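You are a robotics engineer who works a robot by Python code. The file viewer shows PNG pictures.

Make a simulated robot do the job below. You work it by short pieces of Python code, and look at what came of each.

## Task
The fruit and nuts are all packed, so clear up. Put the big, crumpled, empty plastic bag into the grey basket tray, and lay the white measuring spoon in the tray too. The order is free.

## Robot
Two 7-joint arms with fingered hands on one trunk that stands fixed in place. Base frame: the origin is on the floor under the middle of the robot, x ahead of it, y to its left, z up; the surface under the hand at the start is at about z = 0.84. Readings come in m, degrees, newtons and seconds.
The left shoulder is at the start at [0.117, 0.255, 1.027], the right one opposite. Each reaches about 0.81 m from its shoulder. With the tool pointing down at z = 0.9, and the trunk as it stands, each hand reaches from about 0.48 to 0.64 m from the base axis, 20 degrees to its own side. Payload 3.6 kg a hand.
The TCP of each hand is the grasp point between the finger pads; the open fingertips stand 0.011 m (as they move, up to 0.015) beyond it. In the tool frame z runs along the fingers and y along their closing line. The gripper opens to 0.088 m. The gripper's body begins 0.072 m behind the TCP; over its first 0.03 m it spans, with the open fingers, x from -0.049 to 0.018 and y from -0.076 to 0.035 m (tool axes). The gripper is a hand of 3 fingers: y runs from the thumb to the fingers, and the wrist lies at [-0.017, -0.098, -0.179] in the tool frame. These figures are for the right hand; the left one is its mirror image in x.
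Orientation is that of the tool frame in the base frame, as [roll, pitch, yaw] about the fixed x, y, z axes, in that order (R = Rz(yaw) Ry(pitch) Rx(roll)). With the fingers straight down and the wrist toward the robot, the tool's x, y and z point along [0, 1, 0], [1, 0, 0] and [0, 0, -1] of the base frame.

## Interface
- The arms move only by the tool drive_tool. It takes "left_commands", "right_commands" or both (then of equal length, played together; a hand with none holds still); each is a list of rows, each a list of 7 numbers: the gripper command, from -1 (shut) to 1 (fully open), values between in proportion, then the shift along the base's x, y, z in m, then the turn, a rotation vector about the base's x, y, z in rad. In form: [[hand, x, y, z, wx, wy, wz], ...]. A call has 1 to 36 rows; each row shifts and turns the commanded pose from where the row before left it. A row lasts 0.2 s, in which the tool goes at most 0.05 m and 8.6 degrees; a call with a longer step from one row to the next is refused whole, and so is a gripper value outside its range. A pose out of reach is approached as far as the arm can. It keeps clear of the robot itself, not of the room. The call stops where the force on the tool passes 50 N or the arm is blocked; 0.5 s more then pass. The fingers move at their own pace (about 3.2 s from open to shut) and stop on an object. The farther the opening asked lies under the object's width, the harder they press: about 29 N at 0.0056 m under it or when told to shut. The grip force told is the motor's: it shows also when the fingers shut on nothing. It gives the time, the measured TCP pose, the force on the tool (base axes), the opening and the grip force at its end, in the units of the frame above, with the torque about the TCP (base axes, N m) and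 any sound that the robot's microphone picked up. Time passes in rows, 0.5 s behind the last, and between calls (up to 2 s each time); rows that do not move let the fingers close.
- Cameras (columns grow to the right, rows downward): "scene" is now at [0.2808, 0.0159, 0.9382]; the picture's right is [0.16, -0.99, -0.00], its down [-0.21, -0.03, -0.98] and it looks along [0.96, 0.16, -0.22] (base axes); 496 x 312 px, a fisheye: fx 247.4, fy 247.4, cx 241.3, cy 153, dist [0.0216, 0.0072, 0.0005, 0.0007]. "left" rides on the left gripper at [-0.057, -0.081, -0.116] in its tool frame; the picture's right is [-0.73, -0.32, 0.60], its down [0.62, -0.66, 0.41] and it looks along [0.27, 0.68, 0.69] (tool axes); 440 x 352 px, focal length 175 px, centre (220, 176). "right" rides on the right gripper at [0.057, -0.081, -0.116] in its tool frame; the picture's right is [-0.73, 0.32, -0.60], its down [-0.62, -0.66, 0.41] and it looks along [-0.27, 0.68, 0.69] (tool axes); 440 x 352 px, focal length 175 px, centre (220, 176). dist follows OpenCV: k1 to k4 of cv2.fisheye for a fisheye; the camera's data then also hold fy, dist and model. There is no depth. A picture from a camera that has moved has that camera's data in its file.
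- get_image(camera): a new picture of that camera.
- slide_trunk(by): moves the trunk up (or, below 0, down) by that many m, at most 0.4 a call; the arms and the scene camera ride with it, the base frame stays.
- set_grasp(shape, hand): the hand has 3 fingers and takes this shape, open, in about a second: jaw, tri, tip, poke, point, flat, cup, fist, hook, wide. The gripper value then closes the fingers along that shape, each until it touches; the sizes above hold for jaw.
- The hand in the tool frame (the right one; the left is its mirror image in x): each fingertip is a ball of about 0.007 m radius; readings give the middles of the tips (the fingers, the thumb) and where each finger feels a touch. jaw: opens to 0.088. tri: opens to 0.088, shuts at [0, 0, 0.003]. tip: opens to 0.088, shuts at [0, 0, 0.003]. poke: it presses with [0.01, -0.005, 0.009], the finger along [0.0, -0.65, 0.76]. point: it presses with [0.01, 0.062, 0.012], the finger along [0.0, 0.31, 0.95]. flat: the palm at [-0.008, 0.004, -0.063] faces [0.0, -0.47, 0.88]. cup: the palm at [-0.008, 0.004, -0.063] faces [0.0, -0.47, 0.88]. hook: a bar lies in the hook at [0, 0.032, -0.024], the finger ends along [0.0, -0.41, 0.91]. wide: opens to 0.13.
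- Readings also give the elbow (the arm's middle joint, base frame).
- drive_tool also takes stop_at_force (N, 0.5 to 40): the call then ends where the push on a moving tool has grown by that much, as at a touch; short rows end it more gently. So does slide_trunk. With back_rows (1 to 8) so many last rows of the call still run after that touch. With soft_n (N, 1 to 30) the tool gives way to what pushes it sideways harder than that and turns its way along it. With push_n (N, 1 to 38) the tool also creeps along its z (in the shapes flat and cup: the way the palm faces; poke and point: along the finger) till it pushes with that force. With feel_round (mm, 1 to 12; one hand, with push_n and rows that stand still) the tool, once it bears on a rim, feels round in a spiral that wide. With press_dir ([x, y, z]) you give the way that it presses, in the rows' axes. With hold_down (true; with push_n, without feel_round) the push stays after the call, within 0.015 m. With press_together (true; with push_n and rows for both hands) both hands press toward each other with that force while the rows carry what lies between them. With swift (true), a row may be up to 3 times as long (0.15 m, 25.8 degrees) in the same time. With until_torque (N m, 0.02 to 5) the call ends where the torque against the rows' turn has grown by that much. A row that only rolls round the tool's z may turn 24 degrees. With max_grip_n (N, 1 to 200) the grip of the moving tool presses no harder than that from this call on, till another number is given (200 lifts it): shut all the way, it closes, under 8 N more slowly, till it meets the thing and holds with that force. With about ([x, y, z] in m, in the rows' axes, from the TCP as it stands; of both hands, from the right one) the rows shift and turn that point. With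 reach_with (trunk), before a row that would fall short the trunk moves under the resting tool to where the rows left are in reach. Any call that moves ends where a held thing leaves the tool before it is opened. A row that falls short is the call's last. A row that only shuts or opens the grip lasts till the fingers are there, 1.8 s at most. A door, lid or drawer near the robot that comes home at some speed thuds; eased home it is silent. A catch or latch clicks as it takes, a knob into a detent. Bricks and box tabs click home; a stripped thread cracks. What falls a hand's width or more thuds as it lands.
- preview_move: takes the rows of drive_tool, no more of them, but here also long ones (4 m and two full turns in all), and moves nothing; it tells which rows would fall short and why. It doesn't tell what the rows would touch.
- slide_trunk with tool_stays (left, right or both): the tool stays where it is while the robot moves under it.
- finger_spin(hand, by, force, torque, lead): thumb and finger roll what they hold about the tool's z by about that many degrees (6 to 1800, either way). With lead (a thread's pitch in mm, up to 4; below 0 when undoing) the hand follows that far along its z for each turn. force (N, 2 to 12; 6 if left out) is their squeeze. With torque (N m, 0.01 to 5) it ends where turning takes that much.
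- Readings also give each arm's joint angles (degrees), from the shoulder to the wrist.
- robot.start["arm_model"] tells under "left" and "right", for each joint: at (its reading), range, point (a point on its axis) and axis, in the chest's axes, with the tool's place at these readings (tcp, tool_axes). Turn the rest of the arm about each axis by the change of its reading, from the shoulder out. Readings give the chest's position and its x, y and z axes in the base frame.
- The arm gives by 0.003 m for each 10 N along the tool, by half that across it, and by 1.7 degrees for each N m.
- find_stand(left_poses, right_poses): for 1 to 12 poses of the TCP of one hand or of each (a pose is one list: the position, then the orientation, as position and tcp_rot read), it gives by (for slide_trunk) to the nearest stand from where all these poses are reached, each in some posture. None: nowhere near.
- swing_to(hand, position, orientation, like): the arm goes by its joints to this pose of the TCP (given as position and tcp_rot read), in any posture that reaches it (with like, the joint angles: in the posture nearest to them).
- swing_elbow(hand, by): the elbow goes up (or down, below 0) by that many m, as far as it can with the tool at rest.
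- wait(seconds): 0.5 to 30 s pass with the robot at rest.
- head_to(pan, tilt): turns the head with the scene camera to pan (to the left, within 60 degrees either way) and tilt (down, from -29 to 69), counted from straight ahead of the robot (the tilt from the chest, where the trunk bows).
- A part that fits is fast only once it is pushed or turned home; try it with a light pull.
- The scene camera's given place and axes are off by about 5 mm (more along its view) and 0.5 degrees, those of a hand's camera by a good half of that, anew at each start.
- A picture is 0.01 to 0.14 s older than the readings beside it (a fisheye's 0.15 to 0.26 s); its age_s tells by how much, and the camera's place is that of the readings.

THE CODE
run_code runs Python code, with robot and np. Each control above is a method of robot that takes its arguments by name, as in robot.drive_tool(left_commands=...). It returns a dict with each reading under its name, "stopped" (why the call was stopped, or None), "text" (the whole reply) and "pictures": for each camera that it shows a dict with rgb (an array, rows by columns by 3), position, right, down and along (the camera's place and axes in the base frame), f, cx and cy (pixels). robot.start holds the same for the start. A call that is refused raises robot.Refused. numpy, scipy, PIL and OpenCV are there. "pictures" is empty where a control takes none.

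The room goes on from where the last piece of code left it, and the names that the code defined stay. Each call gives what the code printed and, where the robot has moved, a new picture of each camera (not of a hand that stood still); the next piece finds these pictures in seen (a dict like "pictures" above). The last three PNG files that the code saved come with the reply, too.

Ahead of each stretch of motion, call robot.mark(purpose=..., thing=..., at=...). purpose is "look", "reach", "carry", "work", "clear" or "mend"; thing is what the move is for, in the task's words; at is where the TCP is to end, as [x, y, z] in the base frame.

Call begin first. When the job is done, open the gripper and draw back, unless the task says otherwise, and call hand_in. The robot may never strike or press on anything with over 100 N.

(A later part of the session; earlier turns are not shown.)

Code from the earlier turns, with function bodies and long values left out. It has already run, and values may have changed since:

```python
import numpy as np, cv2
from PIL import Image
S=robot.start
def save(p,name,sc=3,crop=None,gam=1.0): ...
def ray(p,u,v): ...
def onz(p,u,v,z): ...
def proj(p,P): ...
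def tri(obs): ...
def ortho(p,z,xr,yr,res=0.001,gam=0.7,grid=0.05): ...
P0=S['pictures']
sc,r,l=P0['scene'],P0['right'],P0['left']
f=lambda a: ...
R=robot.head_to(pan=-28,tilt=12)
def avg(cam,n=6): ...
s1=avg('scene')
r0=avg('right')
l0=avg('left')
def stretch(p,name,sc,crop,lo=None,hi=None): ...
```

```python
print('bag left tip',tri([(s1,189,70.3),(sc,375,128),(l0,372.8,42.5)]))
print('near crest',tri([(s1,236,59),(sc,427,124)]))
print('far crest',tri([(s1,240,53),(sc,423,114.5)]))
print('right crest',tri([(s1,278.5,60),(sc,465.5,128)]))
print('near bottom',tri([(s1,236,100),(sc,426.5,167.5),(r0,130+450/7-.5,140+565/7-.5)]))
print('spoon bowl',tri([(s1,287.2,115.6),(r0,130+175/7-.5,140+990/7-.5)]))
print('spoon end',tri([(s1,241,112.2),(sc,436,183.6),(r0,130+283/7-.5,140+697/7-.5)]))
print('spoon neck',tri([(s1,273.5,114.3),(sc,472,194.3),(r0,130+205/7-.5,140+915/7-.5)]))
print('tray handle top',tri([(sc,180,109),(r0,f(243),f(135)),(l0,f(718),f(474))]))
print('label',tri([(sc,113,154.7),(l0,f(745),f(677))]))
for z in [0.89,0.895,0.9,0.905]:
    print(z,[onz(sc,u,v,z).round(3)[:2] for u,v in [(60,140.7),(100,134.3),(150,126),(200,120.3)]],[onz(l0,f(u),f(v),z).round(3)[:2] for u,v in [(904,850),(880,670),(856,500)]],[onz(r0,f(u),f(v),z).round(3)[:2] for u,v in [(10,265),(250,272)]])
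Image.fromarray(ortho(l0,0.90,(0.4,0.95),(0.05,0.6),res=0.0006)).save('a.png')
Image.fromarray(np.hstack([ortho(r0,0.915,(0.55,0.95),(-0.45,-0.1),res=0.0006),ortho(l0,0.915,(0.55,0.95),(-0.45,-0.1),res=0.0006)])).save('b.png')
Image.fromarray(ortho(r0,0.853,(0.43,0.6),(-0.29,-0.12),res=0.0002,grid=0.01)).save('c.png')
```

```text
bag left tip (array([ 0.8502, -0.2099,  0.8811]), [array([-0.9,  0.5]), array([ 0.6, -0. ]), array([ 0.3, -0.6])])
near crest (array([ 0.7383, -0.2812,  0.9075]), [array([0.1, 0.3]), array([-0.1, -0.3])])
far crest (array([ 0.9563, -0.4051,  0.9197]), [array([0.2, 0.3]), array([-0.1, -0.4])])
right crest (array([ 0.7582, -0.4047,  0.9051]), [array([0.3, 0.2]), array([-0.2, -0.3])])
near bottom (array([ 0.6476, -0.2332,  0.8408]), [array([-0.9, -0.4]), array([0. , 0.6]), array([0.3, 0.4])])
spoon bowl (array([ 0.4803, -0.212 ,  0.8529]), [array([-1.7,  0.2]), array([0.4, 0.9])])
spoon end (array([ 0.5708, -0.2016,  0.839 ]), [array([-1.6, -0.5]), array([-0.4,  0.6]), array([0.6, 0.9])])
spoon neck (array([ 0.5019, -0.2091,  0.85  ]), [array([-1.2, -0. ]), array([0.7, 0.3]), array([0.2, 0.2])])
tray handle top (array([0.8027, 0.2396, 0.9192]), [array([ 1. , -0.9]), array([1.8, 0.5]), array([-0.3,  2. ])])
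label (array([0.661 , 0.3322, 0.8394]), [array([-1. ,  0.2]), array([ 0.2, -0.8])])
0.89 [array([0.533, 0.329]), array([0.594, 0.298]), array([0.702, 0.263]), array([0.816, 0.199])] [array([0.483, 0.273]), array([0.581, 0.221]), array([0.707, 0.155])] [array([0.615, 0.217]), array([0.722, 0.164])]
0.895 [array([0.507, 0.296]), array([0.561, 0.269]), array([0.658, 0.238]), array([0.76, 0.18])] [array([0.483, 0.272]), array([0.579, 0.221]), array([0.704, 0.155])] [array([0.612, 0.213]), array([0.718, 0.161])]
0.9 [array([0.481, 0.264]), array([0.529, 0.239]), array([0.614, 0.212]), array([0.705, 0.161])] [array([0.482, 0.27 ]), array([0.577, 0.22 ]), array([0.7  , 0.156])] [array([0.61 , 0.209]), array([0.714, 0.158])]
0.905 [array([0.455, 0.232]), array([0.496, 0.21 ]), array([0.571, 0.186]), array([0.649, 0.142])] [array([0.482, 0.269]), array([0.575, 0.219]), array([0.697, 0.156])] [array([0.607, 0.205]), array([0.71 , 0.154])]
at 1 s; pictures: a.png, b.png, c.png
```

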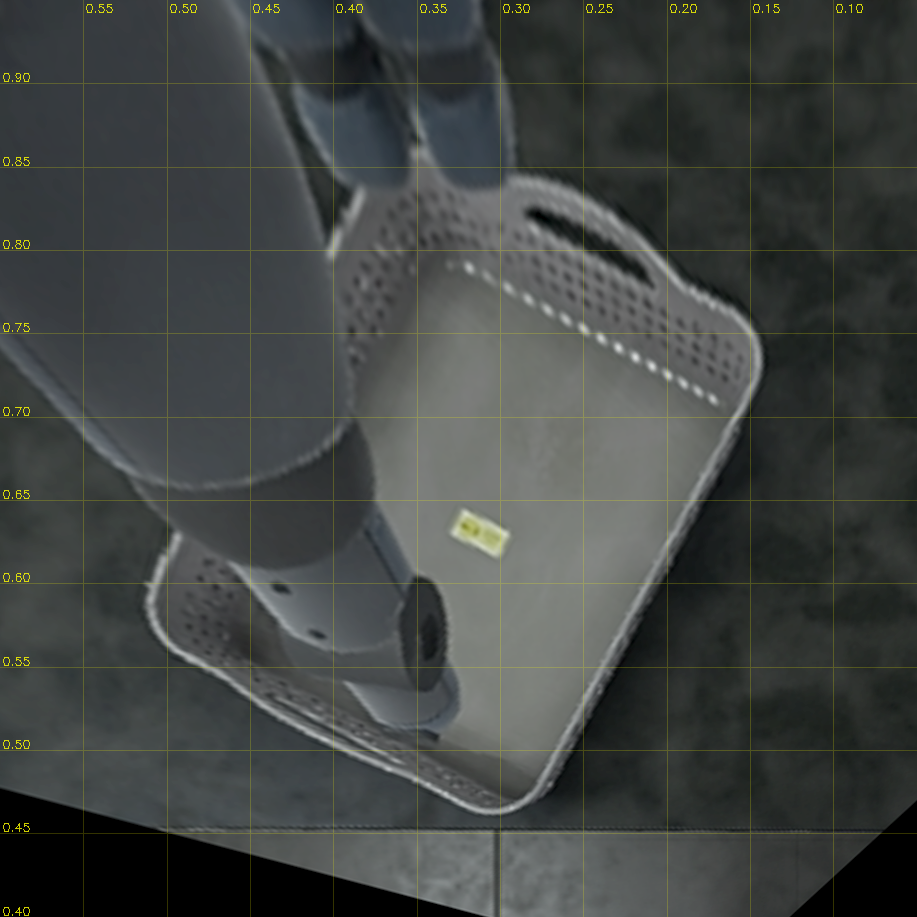

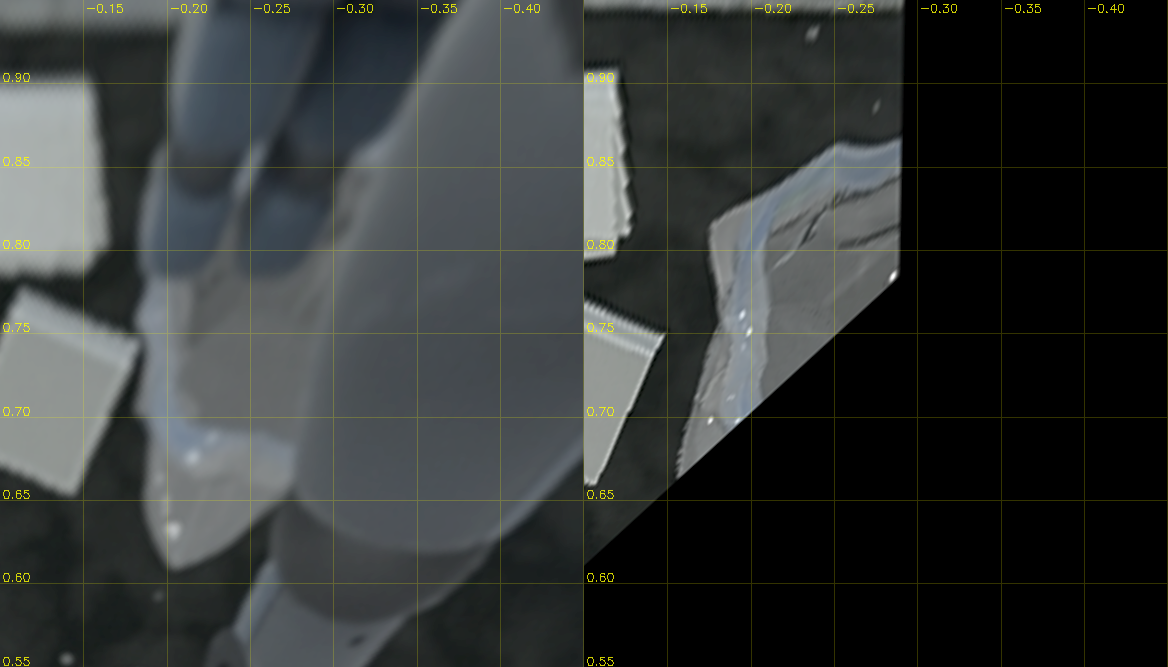

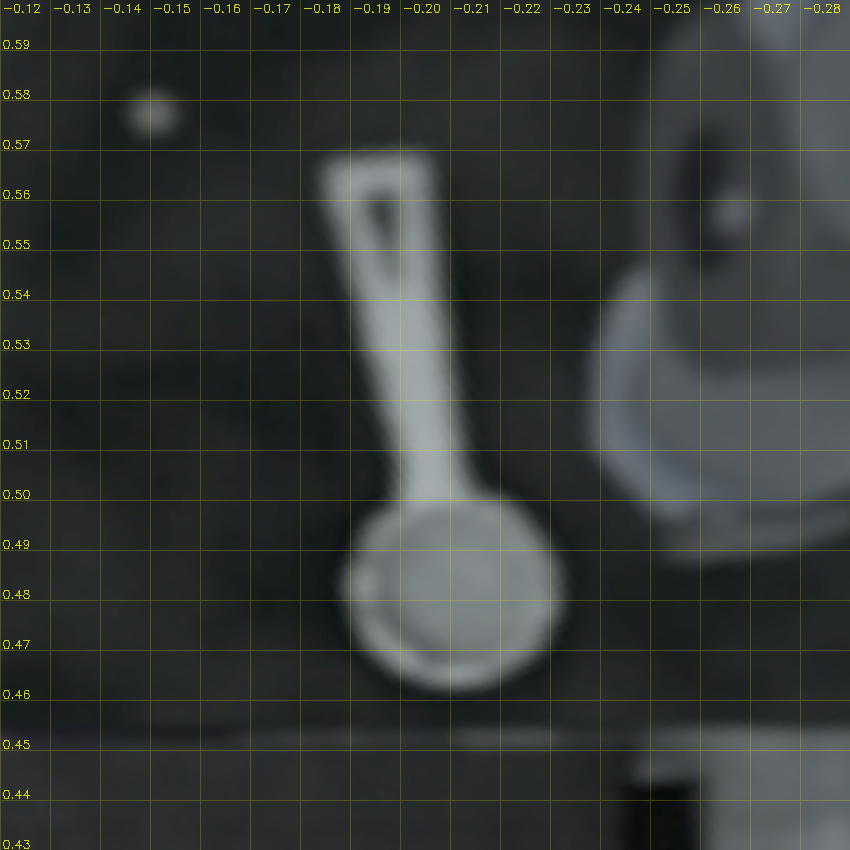

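```python
from scipy.spatial.transform import Rotation as Rot, Slerp
R0=Rot.from_matrix(np.array([[0,1,0],[1,0,0],[0,0,-1.]]))
def ori(yaw,tilt=0,side=0): return Rot.from_euler('z',yaw,degrees=True)*Rot.from_euler('y',-tilt,degrees=True)*Rot.from_euler('x',side,degrees=True)*R0
def pose(Rd,h): return np.array(Rd[h+'_position']),Rot.from_euler('xyz',Rd[h+'_tcp_rot'],degrees=True)
def longrows(p,q,wps,g=1):
    rows=[]
    for P,Q in wps:
        P=np.array(P,float); rows.append([g,*(P-p),*(Q*q.inv()).as_rotvec()]); p,q=P,Q
    return [[float(x) for x in r_] for r_ in rows]
def prev(h,wps):
    p,q=pose(R,h); o=robot.preview_move(**{h+'_commands':longrows(p,q,wps)}); return o['text']
TC=np.array([0.659,0.326]); ta=np.radians(-27.7); TU=np.array([np.cos(ta),np.sin(ta)]); TV=np.array([-np.sin(ta),np.cos(ta)])
def T(u,v,z): return np.array([*(TC+u*TU+v*TV),z])
print('R spoon',prev('right',[([0.52,-0.205,0.93],ori(98)),([0.52,-0.205,0.852],ori(98)),([0.52,-0.205,0.96],ori(98)),(T(-0.07,-0.065,0.96),ori(62,5)),(T(-0.07,-0.065,0.855),ori(62,5))]))
print(T(-0.07,-0.065,0.855))
for yaw,tilt in [(45,15),(45,25),(62,15),(62,25)]:
    print('R bag',yaw,tilt,prev('right',[([0.70,-0.37,0.98],ori(yaw,tilt)),([0.71,-0.36,0.89],ori(yaw,tilt)),([0.70,-0.35,1.0],ori(yaw,tilt)),(T(-0.025,-0.08,1.0),ori(yaw,tilt)),(T(-0.025,-0.08,0.895),ori(yaw,tilt))]))
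def P6(P,Q): return [float(x) for x in [*P,*Q.as_euler('xyz',degrees=True)]]
print(robot.find_stand(left_poses=[P6([0.52,-0.205,0.852],ori(-82)),P6(T(-0.07,-0.065,0.855),ori(-110))])['text'])
print(robot.find_stand(left_poses=[P6([0.75,-0.215,0.89],ori(-70,20))])['text'])
print(robot.find_stand(left_poses=[P6([0.72,-0.215,0.89],ori(-60,30))])['text'])
print(robot.find_stand(right_poses=[P6(T(-0.025,-0.08,0.895),ori(50,10))])['text'])
```

```text
R spoon right hand would fall short: row 4, 5 (row 4: joint 2 at its end (1 is at the shoulder); short by 0.051 m and 3.0 degrees; no clear posture reaches the last pose from here; it does with the tool turned by [26.0, -14.0, 0.0] degrees about the base axes; with reach_with the robot looks for a place from which the rows are in reach)
right fingertips at the last pose, as now bent (base frame): [[0.581, 0.351, 0.859], [0.599, 0.341, 0.859], [0.542, 0.256, 0.852]]
[0.56680771 0.30098836 0.855     ]
R bag 45 15 right hand would fall short: row 4 (row 4: joint 2 at its end (1 is at the shoulder); short by 0.006 m and 0.0 degrees; another posture of the arm reaches the last pose; with reach_with the robot looks for a place from which the rows are in reach)
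right fingertips at the last pose, as now bent (base frame): [[0.627, 0.309, 0.908], [0.641, 0.295, 0.908], [0.564, 0.232, 0.883]]
R bag 45 25 every row is in reach
right fingertips at the last pose, as now bent (base frame): [[0.625, 0.307, 0.916], [0.639, 0.293, 0.916], [0.567, 0.234, 0.875]]
R bag 62 15 right hand would fall short: row 4 (row 4: joint 2 at its end (1 is at the shoulder); short by 0.007 m and 0.0 degrees; another posture of the arm reaches the last pose; with reach_with the robot looks for a place from which the rows are in reach)
right fingertips at the last pose, as now bent (base frame): [[0.613, 0.315, 0.908], [0.631, 0.306, 0.908], [0.576, 0.223, 0.883]]
R bag 62 25 every row is in reach
right fingertips at the last pose, as now bent (base frame): [[0.612, 0.313, 0.916], [0.63, 0.304, 0.916], [0.577, 0.226, 0.875]]
by: 0.0
by: None
by: None
by: -0.1
at 1 s; pictures: scene
```

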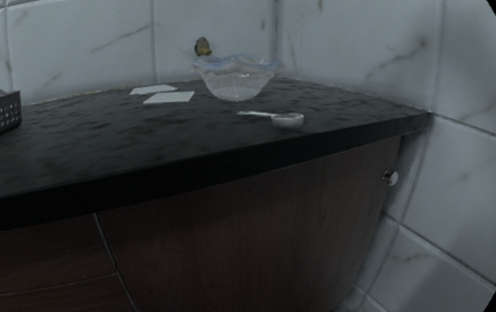

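```python
from scipy.interpolate import CubicSpline, PchipInterpolator
def path(p,q,wps,n=None,vmax=0.042,wmax=7.5):
    """smooth path through waypoints; returns list of poses"""
    Ps=np.array([p]+[np.array(w[0],float) for w in wps]); Qs=[q]+[w[1] for w in wps]
    d=[max(np.linalg.norm(Ps[i+1]-Ps[i])/vmax,np.degrees((Qs[i+1]*Qs[i].inv()).magnitude())/wmax,1e-3) for i in range(len(wps))]
    s=np.r_[0,np.cumsum(d)]
    fP=PchipInterpolator(s,Ps); fQ=Slerp(s,Rot.concatenate(Qs))
    N=n or max(2,int(np.ceil(s[-1]))+1)
    while True:
        w=np.ones(N); k=min(2,N//2)
        for i in range(k): w[i]=w[-1-i]=(i+1)/(k+1)
        t=np.clip(np.cumsum(w)/w.sum()*s[-1],0,s[-1])
        out=[(fP(x),fQ(x)) for x in t]
        rr=np.array(longrows(p,q,out))
        if n or (np.linalg.norm(rr[:,1:4],axis=1).max()<min(0.049,vmax*1.1) and np.degrees(np.linalg.norm(rr[:,4:],axis=1)).max()<8.4): return out
        N+=1
def fk(h,ang,Rd):
    m=S['arm_model'][h]; M=np.eye(4); pts=[]
    for a,a0,pt,ax in zip(ang,m['at'],m['point'],m['axis']):
        pts.append((M@np.r_[pt,1])[:3])
        Rm=Rot.from_rotvec(np.radians(a-a0)*np.array(ax)).as_matrix(); A=np.eye(4); A[:3,:3]=Rm; A[:3,3]=np.array(pt)-Rm@np.array(pt); M=M@A
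    pts.append((M@np.r_[m['tcp'],1])[:3])
    C=np.array(Rd['chest axes']).T
    return (np.array(pts)@C.T+np.array(Rd['chest position']))
print(fk('right',R['right_joint angles'],R).round(3))
print('right wall',onz(s1,432,113,0.84),onz(r0,f(815),f(1000),0.84),onz(r0,f(840),f(730),0.84))
def camat(h,P,Q):
    p0=P0[h]; p,q=pose(S,h); D=Q*q.inv(); c=dict(p0)
    c['position']=np.array(P)+D.apply(p0['position']-p)
    for k in ['right','down','along']: c[k]=D.apply(p0[k])
    return c
bagrim=np.array([[0.69,-0.215,0.9],[0.76,-0.205,0.9],[0.85,-0.21,0.885],[0.87,-0.28,0.91],[0.86,-0.36,0.915],[0.79,-0.39,0.9],[0.73,-0.39,0.905],[0.70,-0.33,0.9],[0.69,-0.26,0.91]])
ims=[]
for P,Q in [([0.68,-0.39,1.02],ori(55,22)),([0.71,-0.39,1.00],ori(55,22)),([0.66,-0.40,1.03],ori(40,20))]:
    im=r0['rgb'].copy(); cv2.polylines(im,[proj(camat('right',P,Q),bagrim).astype(np.int32)],True,(255,0,0),1); ims.append(im)
Image.fromarray(np.hstack(ims)).save('a.png')
pl,ql=pose(R,'left'); pr,qr=pose(R,'right')
WL=path(pl,ql,[([0.52,-0.12,0.99],ori(-70)),([0.52,-0.205,0.90],ori(-82))])
WR=path(pr,qr,[([0.68,-0.39,1.02],ori(52,22))],n=len(WL)-3); WR+= [WR[-1]]*3
rl=longrows(pl,ql,WL,-0.18); rr=longrows(pr,qr,WR,0.45)
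print(len(rl),np.abs(np.array(rr)).max(0))
print(robot.preview_move(left_commands=rl,right_commands=rr)['text'])
for yaw in [-100,-110,-118]:
  print(robot.preview_move(left_commands=longrows(pl,ql,WL+[([0.52,-0.205,0.852],ori(-82)),([0.52,-0.19,0.96],ori(-82)),(T(-0.07,-0.065,0.96),ori(yaw)),(T(-0.07,-0.065,0.855),ori(yaw))],-0.18),right_commands=rr+[[0.45,0,0,0,0,0,0]]*4)['text'])
```

```text
[[ 0.116 -0.186  1.027]
 [ 0.116 -0.254  1.027]
 [ 0.191 -0.299  1.062]
 [ 0.37  -0.381  1.16 ]
 [ 0.396 -0.314  1.225]
 [ 0.4   -0.151  1.334]
 [ 0.434 -0.151  1.29 ]
 [ 0.499 -0.134  1.155]]
right wall [ 0.44040853 -0.56334762  0.84      ] [ 0.50896049 -0.58688067  0.84      ] [ 0.77950714 -0.58540481  0.84      ]
14 [0.45       0.01955556 0.02834444 0.01458889 0.01952918 0.04004076
 0.09954107]
every row is in reach
left fingertips at the last pose, as now bent (base frame): [[0.516, -0.257, 0.899], [0.536, -0.254, 0.899], [0.512, -0.155, 0.901]]
right fingertips at the last pose, as now bent (base frame): [[0.701, -0.346, 1.039], [0.717, -0.358, 1.039], [0.651, -0.427, 1.002]]
every row is in reach
left fingertips at the last pose, as now bent (base frame): [[0.547, 0.252, 0.854], [0.567, 0.249, 0.854], [0.575, 0.351, 0.856]]
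right fingertips at the last pose, as now bent (base frame): [[0.701, -0.346, 1.039], [0.717, -0.358, 1.039], [0.651, -0.427, 1.002]]
every row is in reach
left fingertips at the last pose, as now bent (base frame): [[0.539, 0.256, 0.854], [0.558, 0.249, 0.854], [0.583, 0.349, 0.856]]
right fingertips at the last pose, as now bent (base frame): [[0.701, -0.346, 1.039], [0.717, -0.358, 1.039], [0.651, -0.427, 1.002]]
every row is in reach
left fingertips at the last pose, as now bent (base frame): [[0.533, 0.26, 0.854], [0.551, 0.251, 0.854], [0.59, 0.346, 0.856]]
right fingertips at the last pose, as now bent (base frame): [[0.701, -0.346, 1.039], [0.717, -0.358, 1.039], [0.651, -0.427, 1.002]]
at 1 s; pictures: scene, a.png
```

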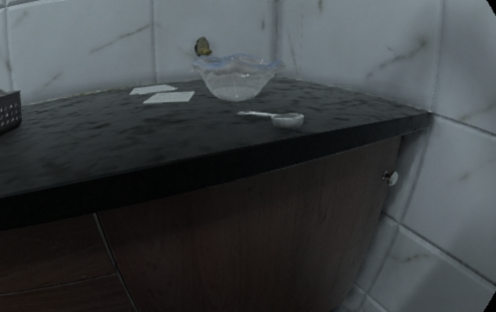

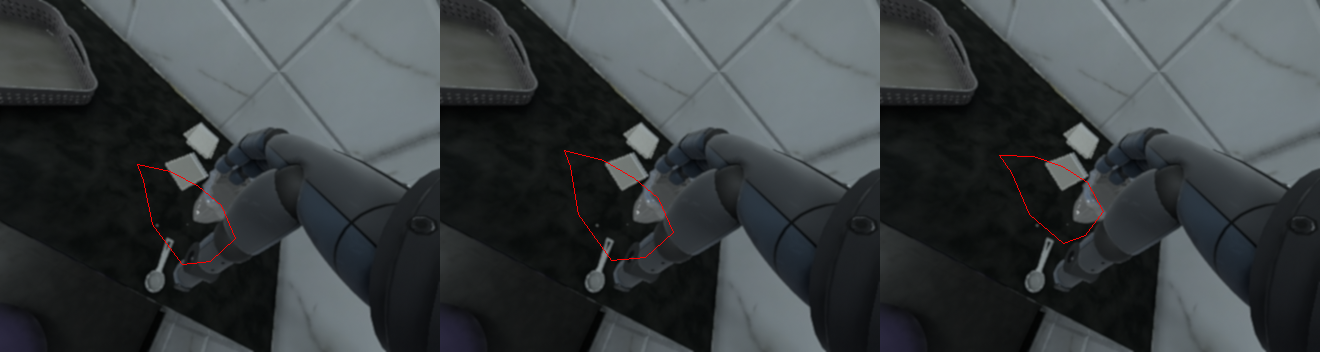

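```python
from scipy.optimize import least_squares
o=robot.preview_move(right_commands=rr); print({k:v for k,v in o.items() if k!='pictures'})
def fkf(h,ang,Rd):
    m=S['arm_model'][h]; M=np.eye(4); pts=[]
    for a,a0,pt,ax in zip(ang,m['at'],m['point'],m['axis']):
        pts.append((M@np.r_[pt,1])[:3])
        Rm=Rot.from_rotvec(np.radians(a-a0)*np.array(ax)).as_matrix(); A=np.eye(4); A[:3,:3]=Rm; A[:3,3]=np.array(pt)-Rm@np.array(pt); M=M@A
    pts.append((M@np.r_[m['tcp'],1])[:3])
    C=np.array(Rd['chest axes']).T
    return np.array(pts)@C.T+np.array(Rd['chest position']), Rot.from_matrix(C@M[:3,:3]@np.array(m['tool_axes']).T)
def ik(h,P,Q,a0,j3=None,Rd=None):
    Rd=Rd or R; a0=np.array(a0,float)
    def res(a):
        pts,q=fkf(h,a,Rd)
        e=[(pts[-1]-P)*1000,np.degrees((q*Q.inv()).as_rotvec())*3,(a-a0)*0.003]
        if j3 is not None: e.append([a[2]-j3])
        return np.concatenate(e)
    s=least_squares(res,a0); return s.x,np.abs(s.fun[:6]).max()
for P,Q in [([0.66,-0.33,1.02],ori(20,22)),([0.70,-0.31,0.89],ori(20,25)),([0.585,0.285,0.895],ori(40,25))]:
    print(P); a=np.array(R['right_joint angles'])
    for j3 in [-60,-45,-30,-15,-75,-90,-105,-120,-135,-145]:
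        a,e=ik('right',np.array(P),Q,a,j3); pts,_=fkf('right',a,R)
        print(j3,a.round(0),round(e,1),'elbow',pts[3].round(3),'wrist',pts[5].round(3))
```

```text
{'stopped': None, 'text': 'every row is in reach\nright fingertips at the last pose, as now bent (base frame): [[0.701, -0.346, 1.039], [0.717, -0.358, 1.039], [0.651, -0.427, 1.002]]', 'every row is in reach': '', 'right fingertips at the last pose, as now bent (base frame)': [[0.701, -0.346, 1.039], [0.717, -0.358, 1.039], [0.651, -0.427, 1.002]]}
[0.66, -0.33, 1.02]
-60 [ 99.  62. -60.  96.  77. -58.  14.] 0.0 elbow [ 0.284 -0.519  1.026] wrist [ 0.517 -0.4    1.149]
-45 [ 89.  58. -45.  96.  72. -64.  12.] 0.0 elbow [ 0.296 -0.509  0.999] wrist [ 0.517 -0.4    1.149]
-30 [ 80.  52. -30.  96.  66. -72.   9.] 0.0 elbow [ 0.312 -0.491  0.967] wrist [ 0.517 -0.4    1.149]
-15 [ 74.  42. -15.  96.  58. -83.   3.] 0.0 elbow [ 0.335 -0.457  0.932] wrist [ 0.517 -0.4    1.149]
-75 [110.  64. -75.  96.  81. -52.  16.] 0.0 elbow [ 0.275 -0.523  1.05 ] wrist [ 0.517 -0.4    1.149]
-90 [122.  65. -90.  96.  84. -47.  17.] 0.0 elbow [ 0.268 -0.525  1.073] wrist [ 0.517 -0.4    1.149]
-105 [ 133.   64. -105.   96.   88.  -42.   17.] 0.0 elbow [ 0.261 -0.523  1.097] wrist [ 0.517 -0.4    1.149]
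-120 [ 144.   62. -120.   96.   93.  -36.   17.] 0.0 elbow [ 0.255 -0.519  1.122] wrist [ 0.517 -0.4    1.149]
-135 [ 154.   58. -135.   96.  100.  -29.   16.] 0.0 elbow [ 0.25  -0.509  1.151] wrist [ 0.517 -0.4    1.149]
-145 [ 160.   54. -145.   96.  107.  -24.   13.] 0.0 elbow [ 0.246 -0.498  1.174] wrist [ 0.517 -0.4    1.149]
[0.7, -0.31, 0.89]
-60 [ 81.  58. -60.  94.  62. -40.  18.] 0.0 elbow [ 0.293 -0.505  0.966] wrist [ 0.551 -0.382  1.011]
-45 [ 71.  54. -45.  94.  60. -46.  12.] 0.0 elbow [ 0.295 -0.494  0.934] wrist [ 0.551 -0.382  1.011]
-30 [ 63.  47. -30.  94.  56. -54.   6.] 0.0 elbow [ 0.3   -0.472  0.898] wrist [ 0.551 -0.382  1.011]
-15 [ 58.  37. -15.  94.  50. -63.  -2.] 0.0 elbow [ 0.31  -0.435  0.86 ] wrist [ 0.551 -0.382  1.011]
-75 [ 92.  60. -75.  94.  64. -34.  22.] 0.0 elbow [ 0.293 -0.511  0.994] wrist [ 0.551 -0.382  1.011]
-90 [103.  61. -90.  94.  65. -29.  27.] 0.0 elbow [ 0.293 -0.513  1.021] wrist [ 0.551 -0.382  1.011]
-105 [ 113.   60. -105.   94.   65.  -24.   33.] 0.0 elbow [ 0.295 -0.511  1.047] wrist [ 0.551 -0.382  1.011]
-120 [ 124.   58. -120.   94.   64.  -18.   40.] 0.0 elbow [ 0.297 -0.505  1.075] wrist [ 0.551 -0.382  1.011]
-135 [ 134.   54. -135.   94.   56.  -11.   55.] 0.0 elbow [ 0.302 -0.494  1.107] wrist [ 0.551 -0.382  1.011]
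-145 [ 139.   50. -145.   94.   35.   -7.   81.] 0.0 elbow [ 0.307 -0.481  1.13 ] wrist [ 0.551 -0.382  1.011]
[0.585, 0.285, 0.895]
-60 [ 81. -27. -60.  60.  14. -58.  37.] 0.0 elbow [ 0.367 -0.091  0.934] wrist [0.47  0.167 1.016]
-45 [ 71. -33. -45.  60.   2. -59.  23.] 0.0 elbow [ 0.335 -0.065  0.907] wrist [0.47  0.167 1.016]
-30 [ 63. -42. -30.  60. -11. -58.  10.] 0.0 elbow [ 0.298 -0.035  0.898] wrist [0.47  0.167 1.016]
-15 [ 57. -52. -15.  60. -22. -55.  -3.] 0.0 elbow [ 0.264 -0.005  0.908] wrist [0.47  0.167 1.016]
-75 [ 92. -23. -75.  60.  26. -54.  50.] 0.0 elbow [ 0.387 -0.108  0.973] wrist [0.47  0.167 1.016]
-90 [103. -21. -90.  60.  37. -48.  62.] 0.0 elbow [ 0.396 -0.113  1.018] wrist [0.47  0.167 1.016]
-105 [ 114.  -23. -105.   60.   47.  -40.   74.] 0.0 elbow [ 0.39  -0.108  1.064] wrist [0.47  0.167 1.016]
-120 [ 125.  -27. -120.   60.   57.  -31.   86.] 0.0 elbow [ 0.372 -0.091  1.105] wrist [0.47  0.167 1.016]
-135 [ 134.  -33. -135.   60.   64.  -21.   99.] 0.0 elbow [ 0.343 -0.065  1.133] wrist [0.47  0.167 1.016]
-145 [ 140.  -39. -145.   60.   68.  -14.  109.] 0.0 elbow [ 0.319 -0.045  1.143] wrist [0.47  0.167 1.016]
at 1 s; pictures: scene
```

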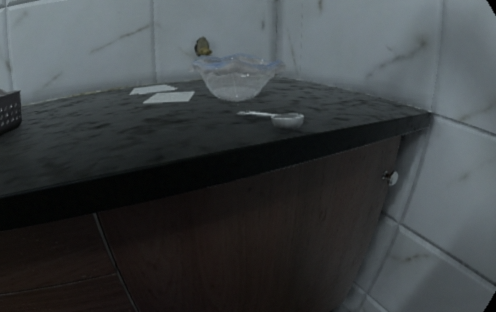

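```python
PB=np.array([0.665,-0.315,1.0]); QB=ori(20,22)
a1,e=ik('right',PB,QB,[76,48,-26,95,62,-70,7],-27); print(a1.round(0),e)
a0=np.array(R['right_joint angles']); ok=True
for t in np.linspace(0,1,7):
    pts,q=fkf('right',a0+(a1-a0)*t,R); print(pts[3].round(3),pts[5].round(3),pts[7].round(3))
    ok&=pts[:,1].min()>-0.495 and pts[7][2]>0.985
print(ok)
if ok:
    robot.mark(purpose="reach",thing="big crumpled plastic bag",at=list(map(float,PB)))
    R=robot.swing_to(hand='right',position=list(map(float,PB)),orientation=P6(PB,QB)[3:],like=list(map(float,a1)))
    print(R['text'])
    r1=avg('right'); s2=avg('scene'); save(r1,'a.png',3,gam=0.8)
```

```text
[ 76.  49. -27.  98.  62. -73.   9.] 1.809975709293355e-05
[ 0.37  -0.381  1.16 ] [ 0.4   -0.151  1.334] [ 0.499 -0.134  1.155]
[ 0.379 -0.398  1.119] [ 0.436 -0.189  1.311] [ 0.531 -0.144  1.135]
[ 0.38  -0.416  1.079] [ 0.467 -0.228  1.281] [ 0.564 -0.162  1.113]
[ 0.373 -0.433  1.04 ] [ 0.492 -0.267  1.246] [ 0.595 -0.188  1.089]
[ 0.36  -0.449  1.004] [ 0.51  -0.307  1.208] [ 0.624 -0.223  1.061]
[ 0.342 -0.464  0.973] [ 0.52  -0.347  1.168] [ 0.648 -0.265  1.031]
[ 0.319 -0.479  0.947] [ 0.522 -0.385  1.129] [ 0.665 -0.315  1.   ]
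True
t: 4.5
left_position: [0.5246, 0.2278, 1.1659]
left_tcp_rot: [-179.8, 0.0, 90.0]
left_ft_force: [-0.9, 0.1, 0.2]
left_wrist_torque: [-0.03, 0.01, 0.04]
left_width: 0.0877
left_grip_force: 0.0
left_shape: jaw
left_fingertips: [[-0.0107, 0.0506, 0.0026], [0.0101, 0.051, 0.003], [0.0002, -0.0511, 0.0012]]
left_joint angles: [127.4, 39.4, -56.0, 96.8, 80.9, -115.5, 52.0]
left_elbow: [0.3457, 0.4338, 1.1408]
right_position: [0.6655, -0.3137, 1.0011]
right_tcp_rot: [157.9, 0.1, 110.2]
right_ft_force: [-0.8, 0.3, -0.6]
right_wrist_torque: [0.0, 0.0, -0.01]
right_width: 0.0878
right_grip_force: 0.1
right_shape: jaw
right_fingertips: [[0.0097, 0.0506, 0.0024], [-0.0105, 0.0516, 0.0034], [-0.0007, -0.0527, 0.0011]]
right_joint angles: [82.4, 55.2, -38.4, 99.2, 66.6, -66.3, 13.7]
right_elbow: [0.3067, -0.4998, 0.9726]
trunk travel left (down, up): [-0.173, 0.584]
chest position: [0.1028, -0.0006, 1.0309]
chest axes: [[0.9663, 0.0001, -0.2575], [0.0, 1.0, 0.0003], [0.2575, -0.0003, 0.9663]]
head pan, tilt: [-28.0, 22.8]
at 5 s; pictures: scene, right, a.png
```

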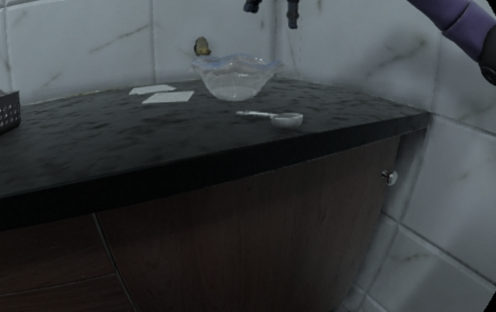

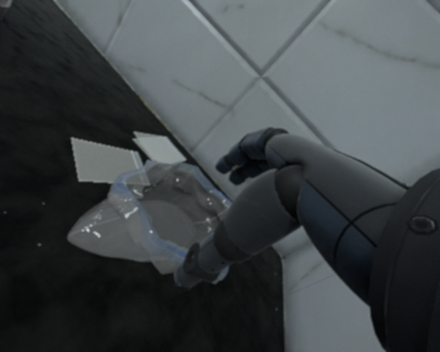

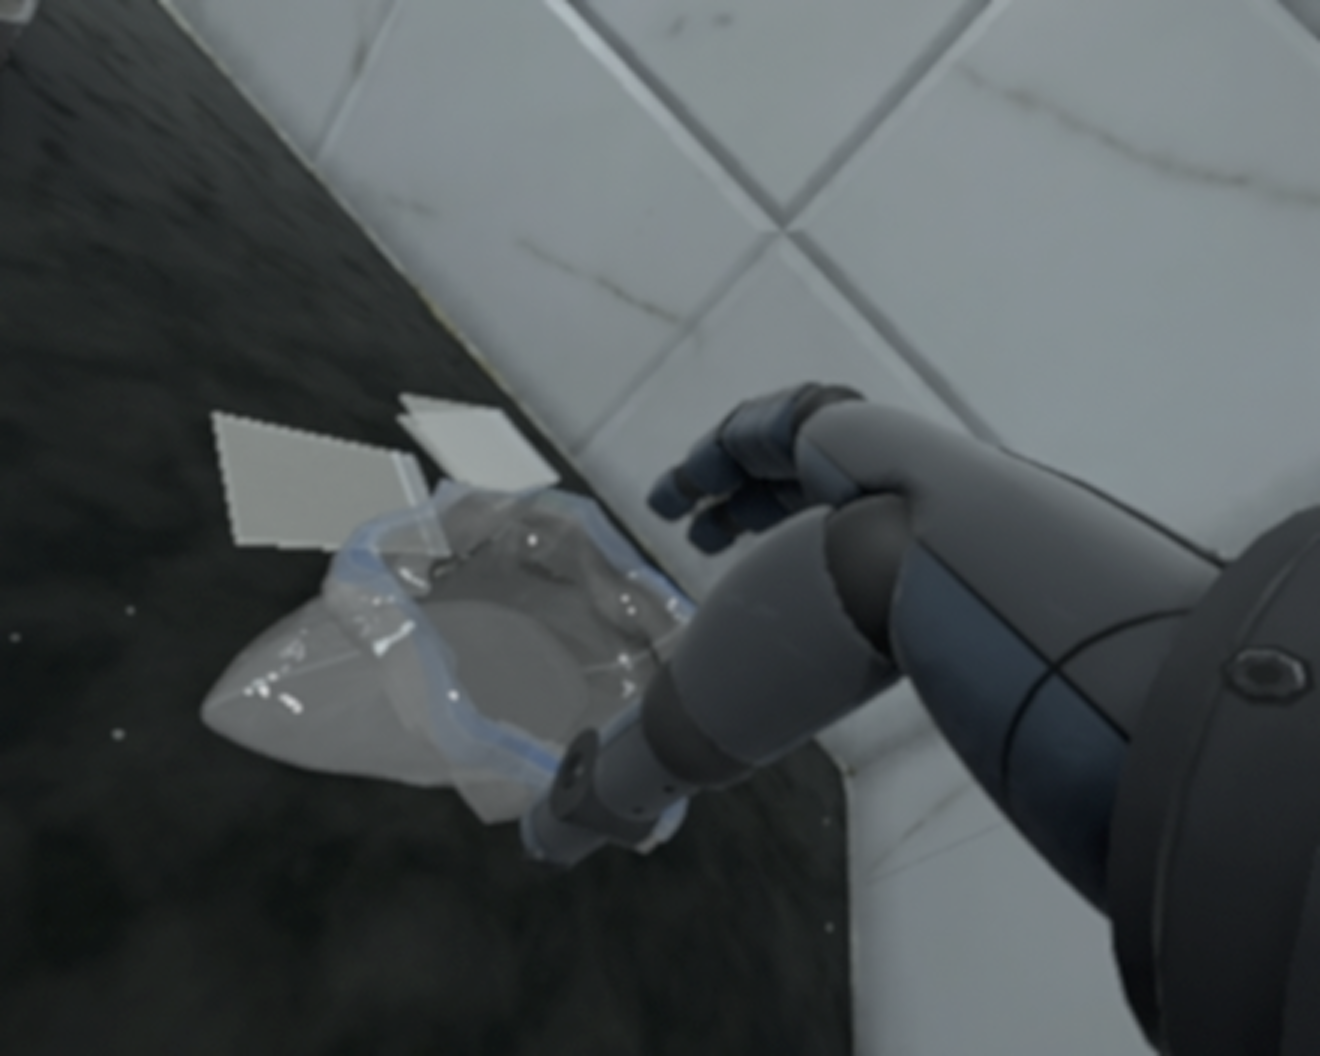

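```python
stretch(r1,'a.png',8,(60,140,240,295),lo=15,hi=170)
Image.fromarray(np.hstack([ortho(r1,0.843,(0.6,1.0),(-0.47,-0.12),res=0.0005),ortho(r1,0.902,(0.6,1.0),(-0.47,-0.12),res=0.0005)])).save('b.png')
Image.fromarray(np.hstack([ortho(r0,0.902,(0.6,1.0),(-0.47,-0.12),res=0.0005),ortho(l0,0.902,(0.6,1.0),(-0.47,-0.12),res=0.0005)])).save('c.png')
print(r1['position'],onz(r1,f(853),f(1000),0.84),onz(r1,f(848),f(780),0.84))
```

```text
[ 0.5348 -0.3024  1.0786] [ 0.82167602 -0.59552595  0.84      ] [ 1.03703452 -0.59472366  0.84      ]
at 5 s; pictures: a.png, b.png, c.png
```

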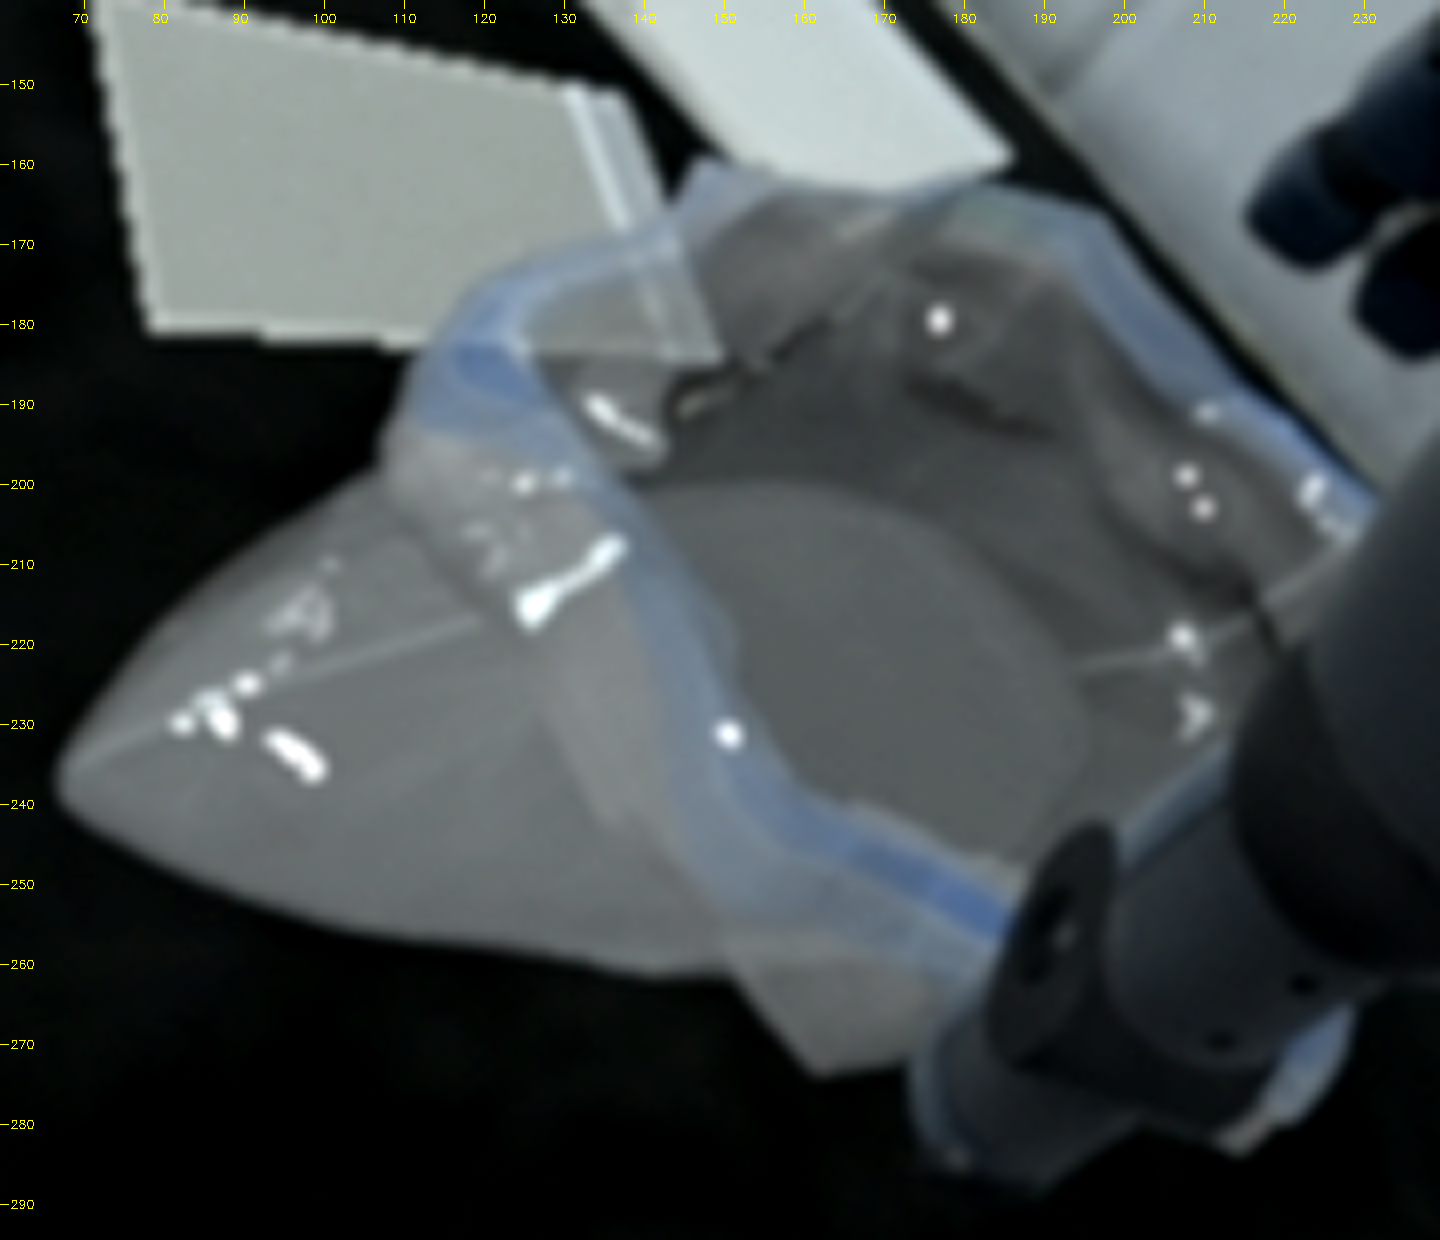

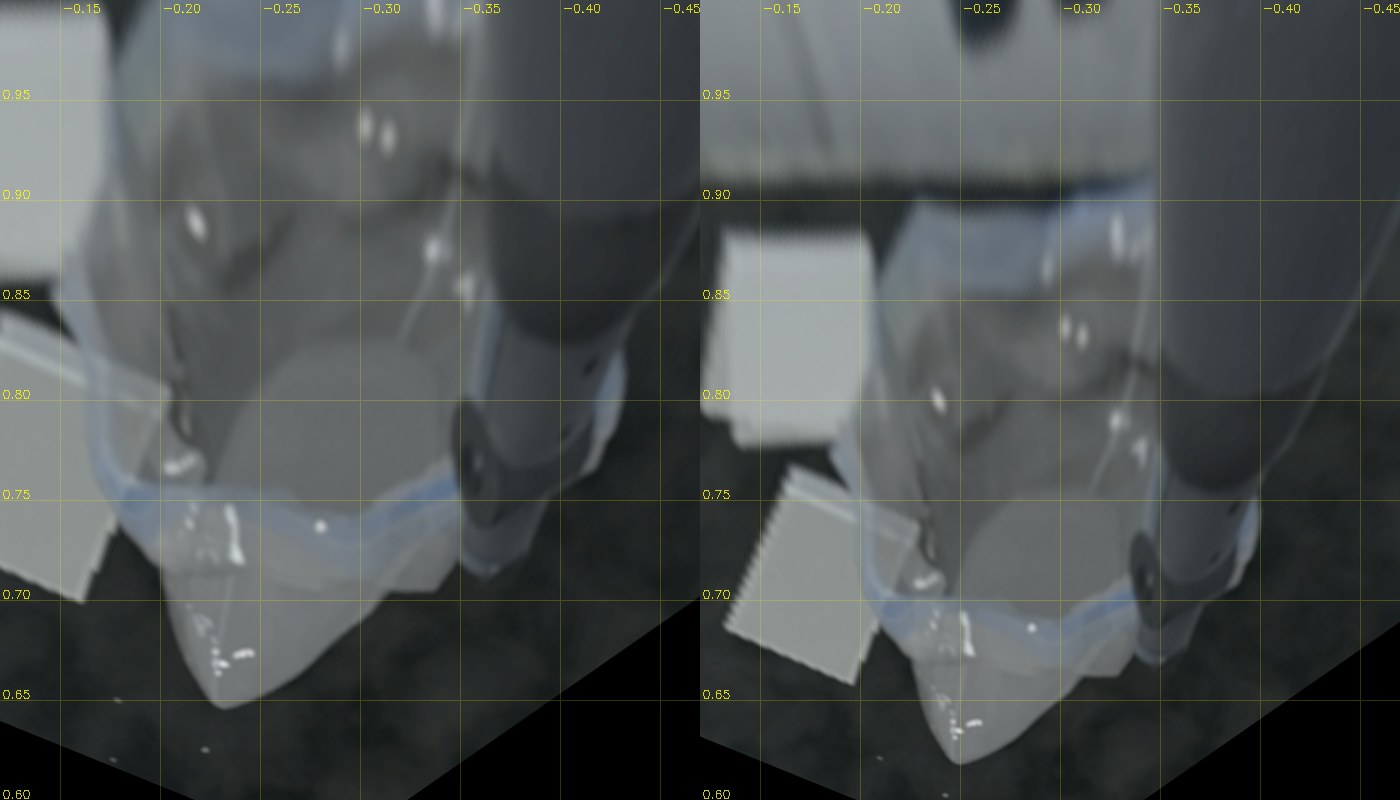

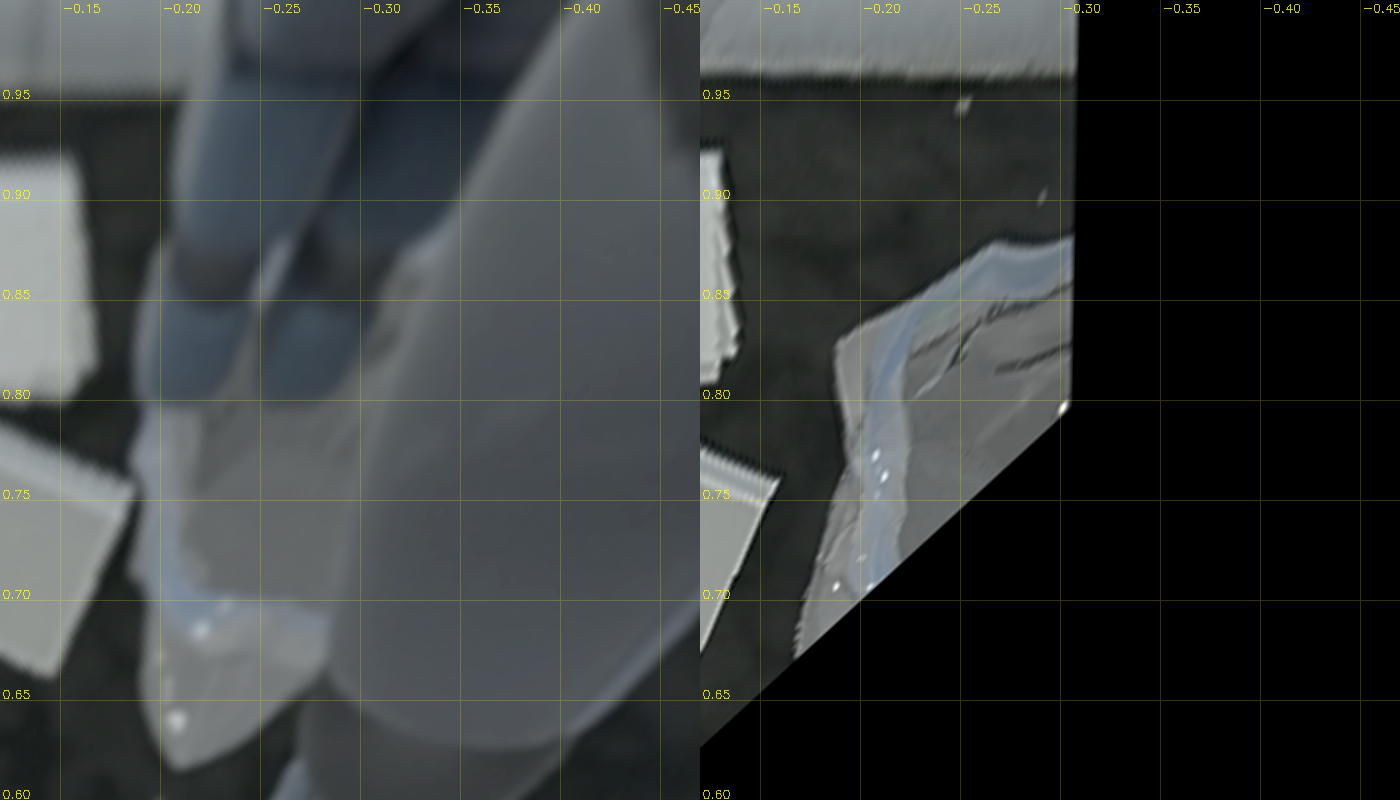

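```python
def show(Rd,h):
    print('stopped',Rd['stopped'])
    print('\n'.join(x for x in Rd['text'].split('\n') if not x.startswith(('right_' if h=='left' else 'left_','trunk','chest axes','head'))))
pl,ql=pose(R,'left')
WL=path(pl,ql,[([0.52,-0.13,0.975],ori(-70)),([0.52,-0.205,0.89],ori(-82))])
rl=longrows(pl,ql,WL,-0.2)
t=robot.preview_move(left_commands=rl)['text']; print(len(rl),t)
if t.startswith('every row'):
    robot.mark(purpose="reach",thing="white measuring spoon",at=[0.52,-0.205,0.89])
    R=robot.drive_tool(left_commands=rl); show(R,'left')
    l1=avg('left'); s3=avg('scene'); save(l1,'a.png',3,gam=0.8); stretch(s3,'b.png',7,(180,20,350,150))
    Image.fromarray(ortho(l1,0.849,(0.43,0.6),(-0.29,-0.12),res=0.0002,grid=0.01)).save('c.png')
```

```text
14 every row is in reach
left fingertips at the last pose, as now bent (base frame): [[0.516, -0.256, 0.889], [0.536, -0.254, 0.889], [0.512, -0.154, 0.891]]
stopped None
t: 8.3
left_position: [0.5196, -0.2046, 0.8916]
left_tcp_rot: [-180.0, 0.0, 8.0]
left_ft_force: [-1.0, 0.1, 0.0]
left_wrist_torque: [-0.01, 0.02, 0.01]
left_width: 0.0341
left_grip_force: 0.0
left_shape: jaw
left_fingertips: [[-0.0099, 0.0245, 0.004], [0.0097, 0.0255, 0.0045], [-0.0004, -0.0251, 0.0017]]
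left_joint angles: [108.0, -11.2, -85.1, 64.0, 95.5, -58.4, -7.8]
left_elbow: [0.4173, 0.1654, 1.0477]
left joints allow a turn about the tool's z of: [30.0, -80.0]
chest position: [0.1037, -0.0028, 1.0315]
at 8 s; pictures: scene, left, a.png, b.png, c.png
```

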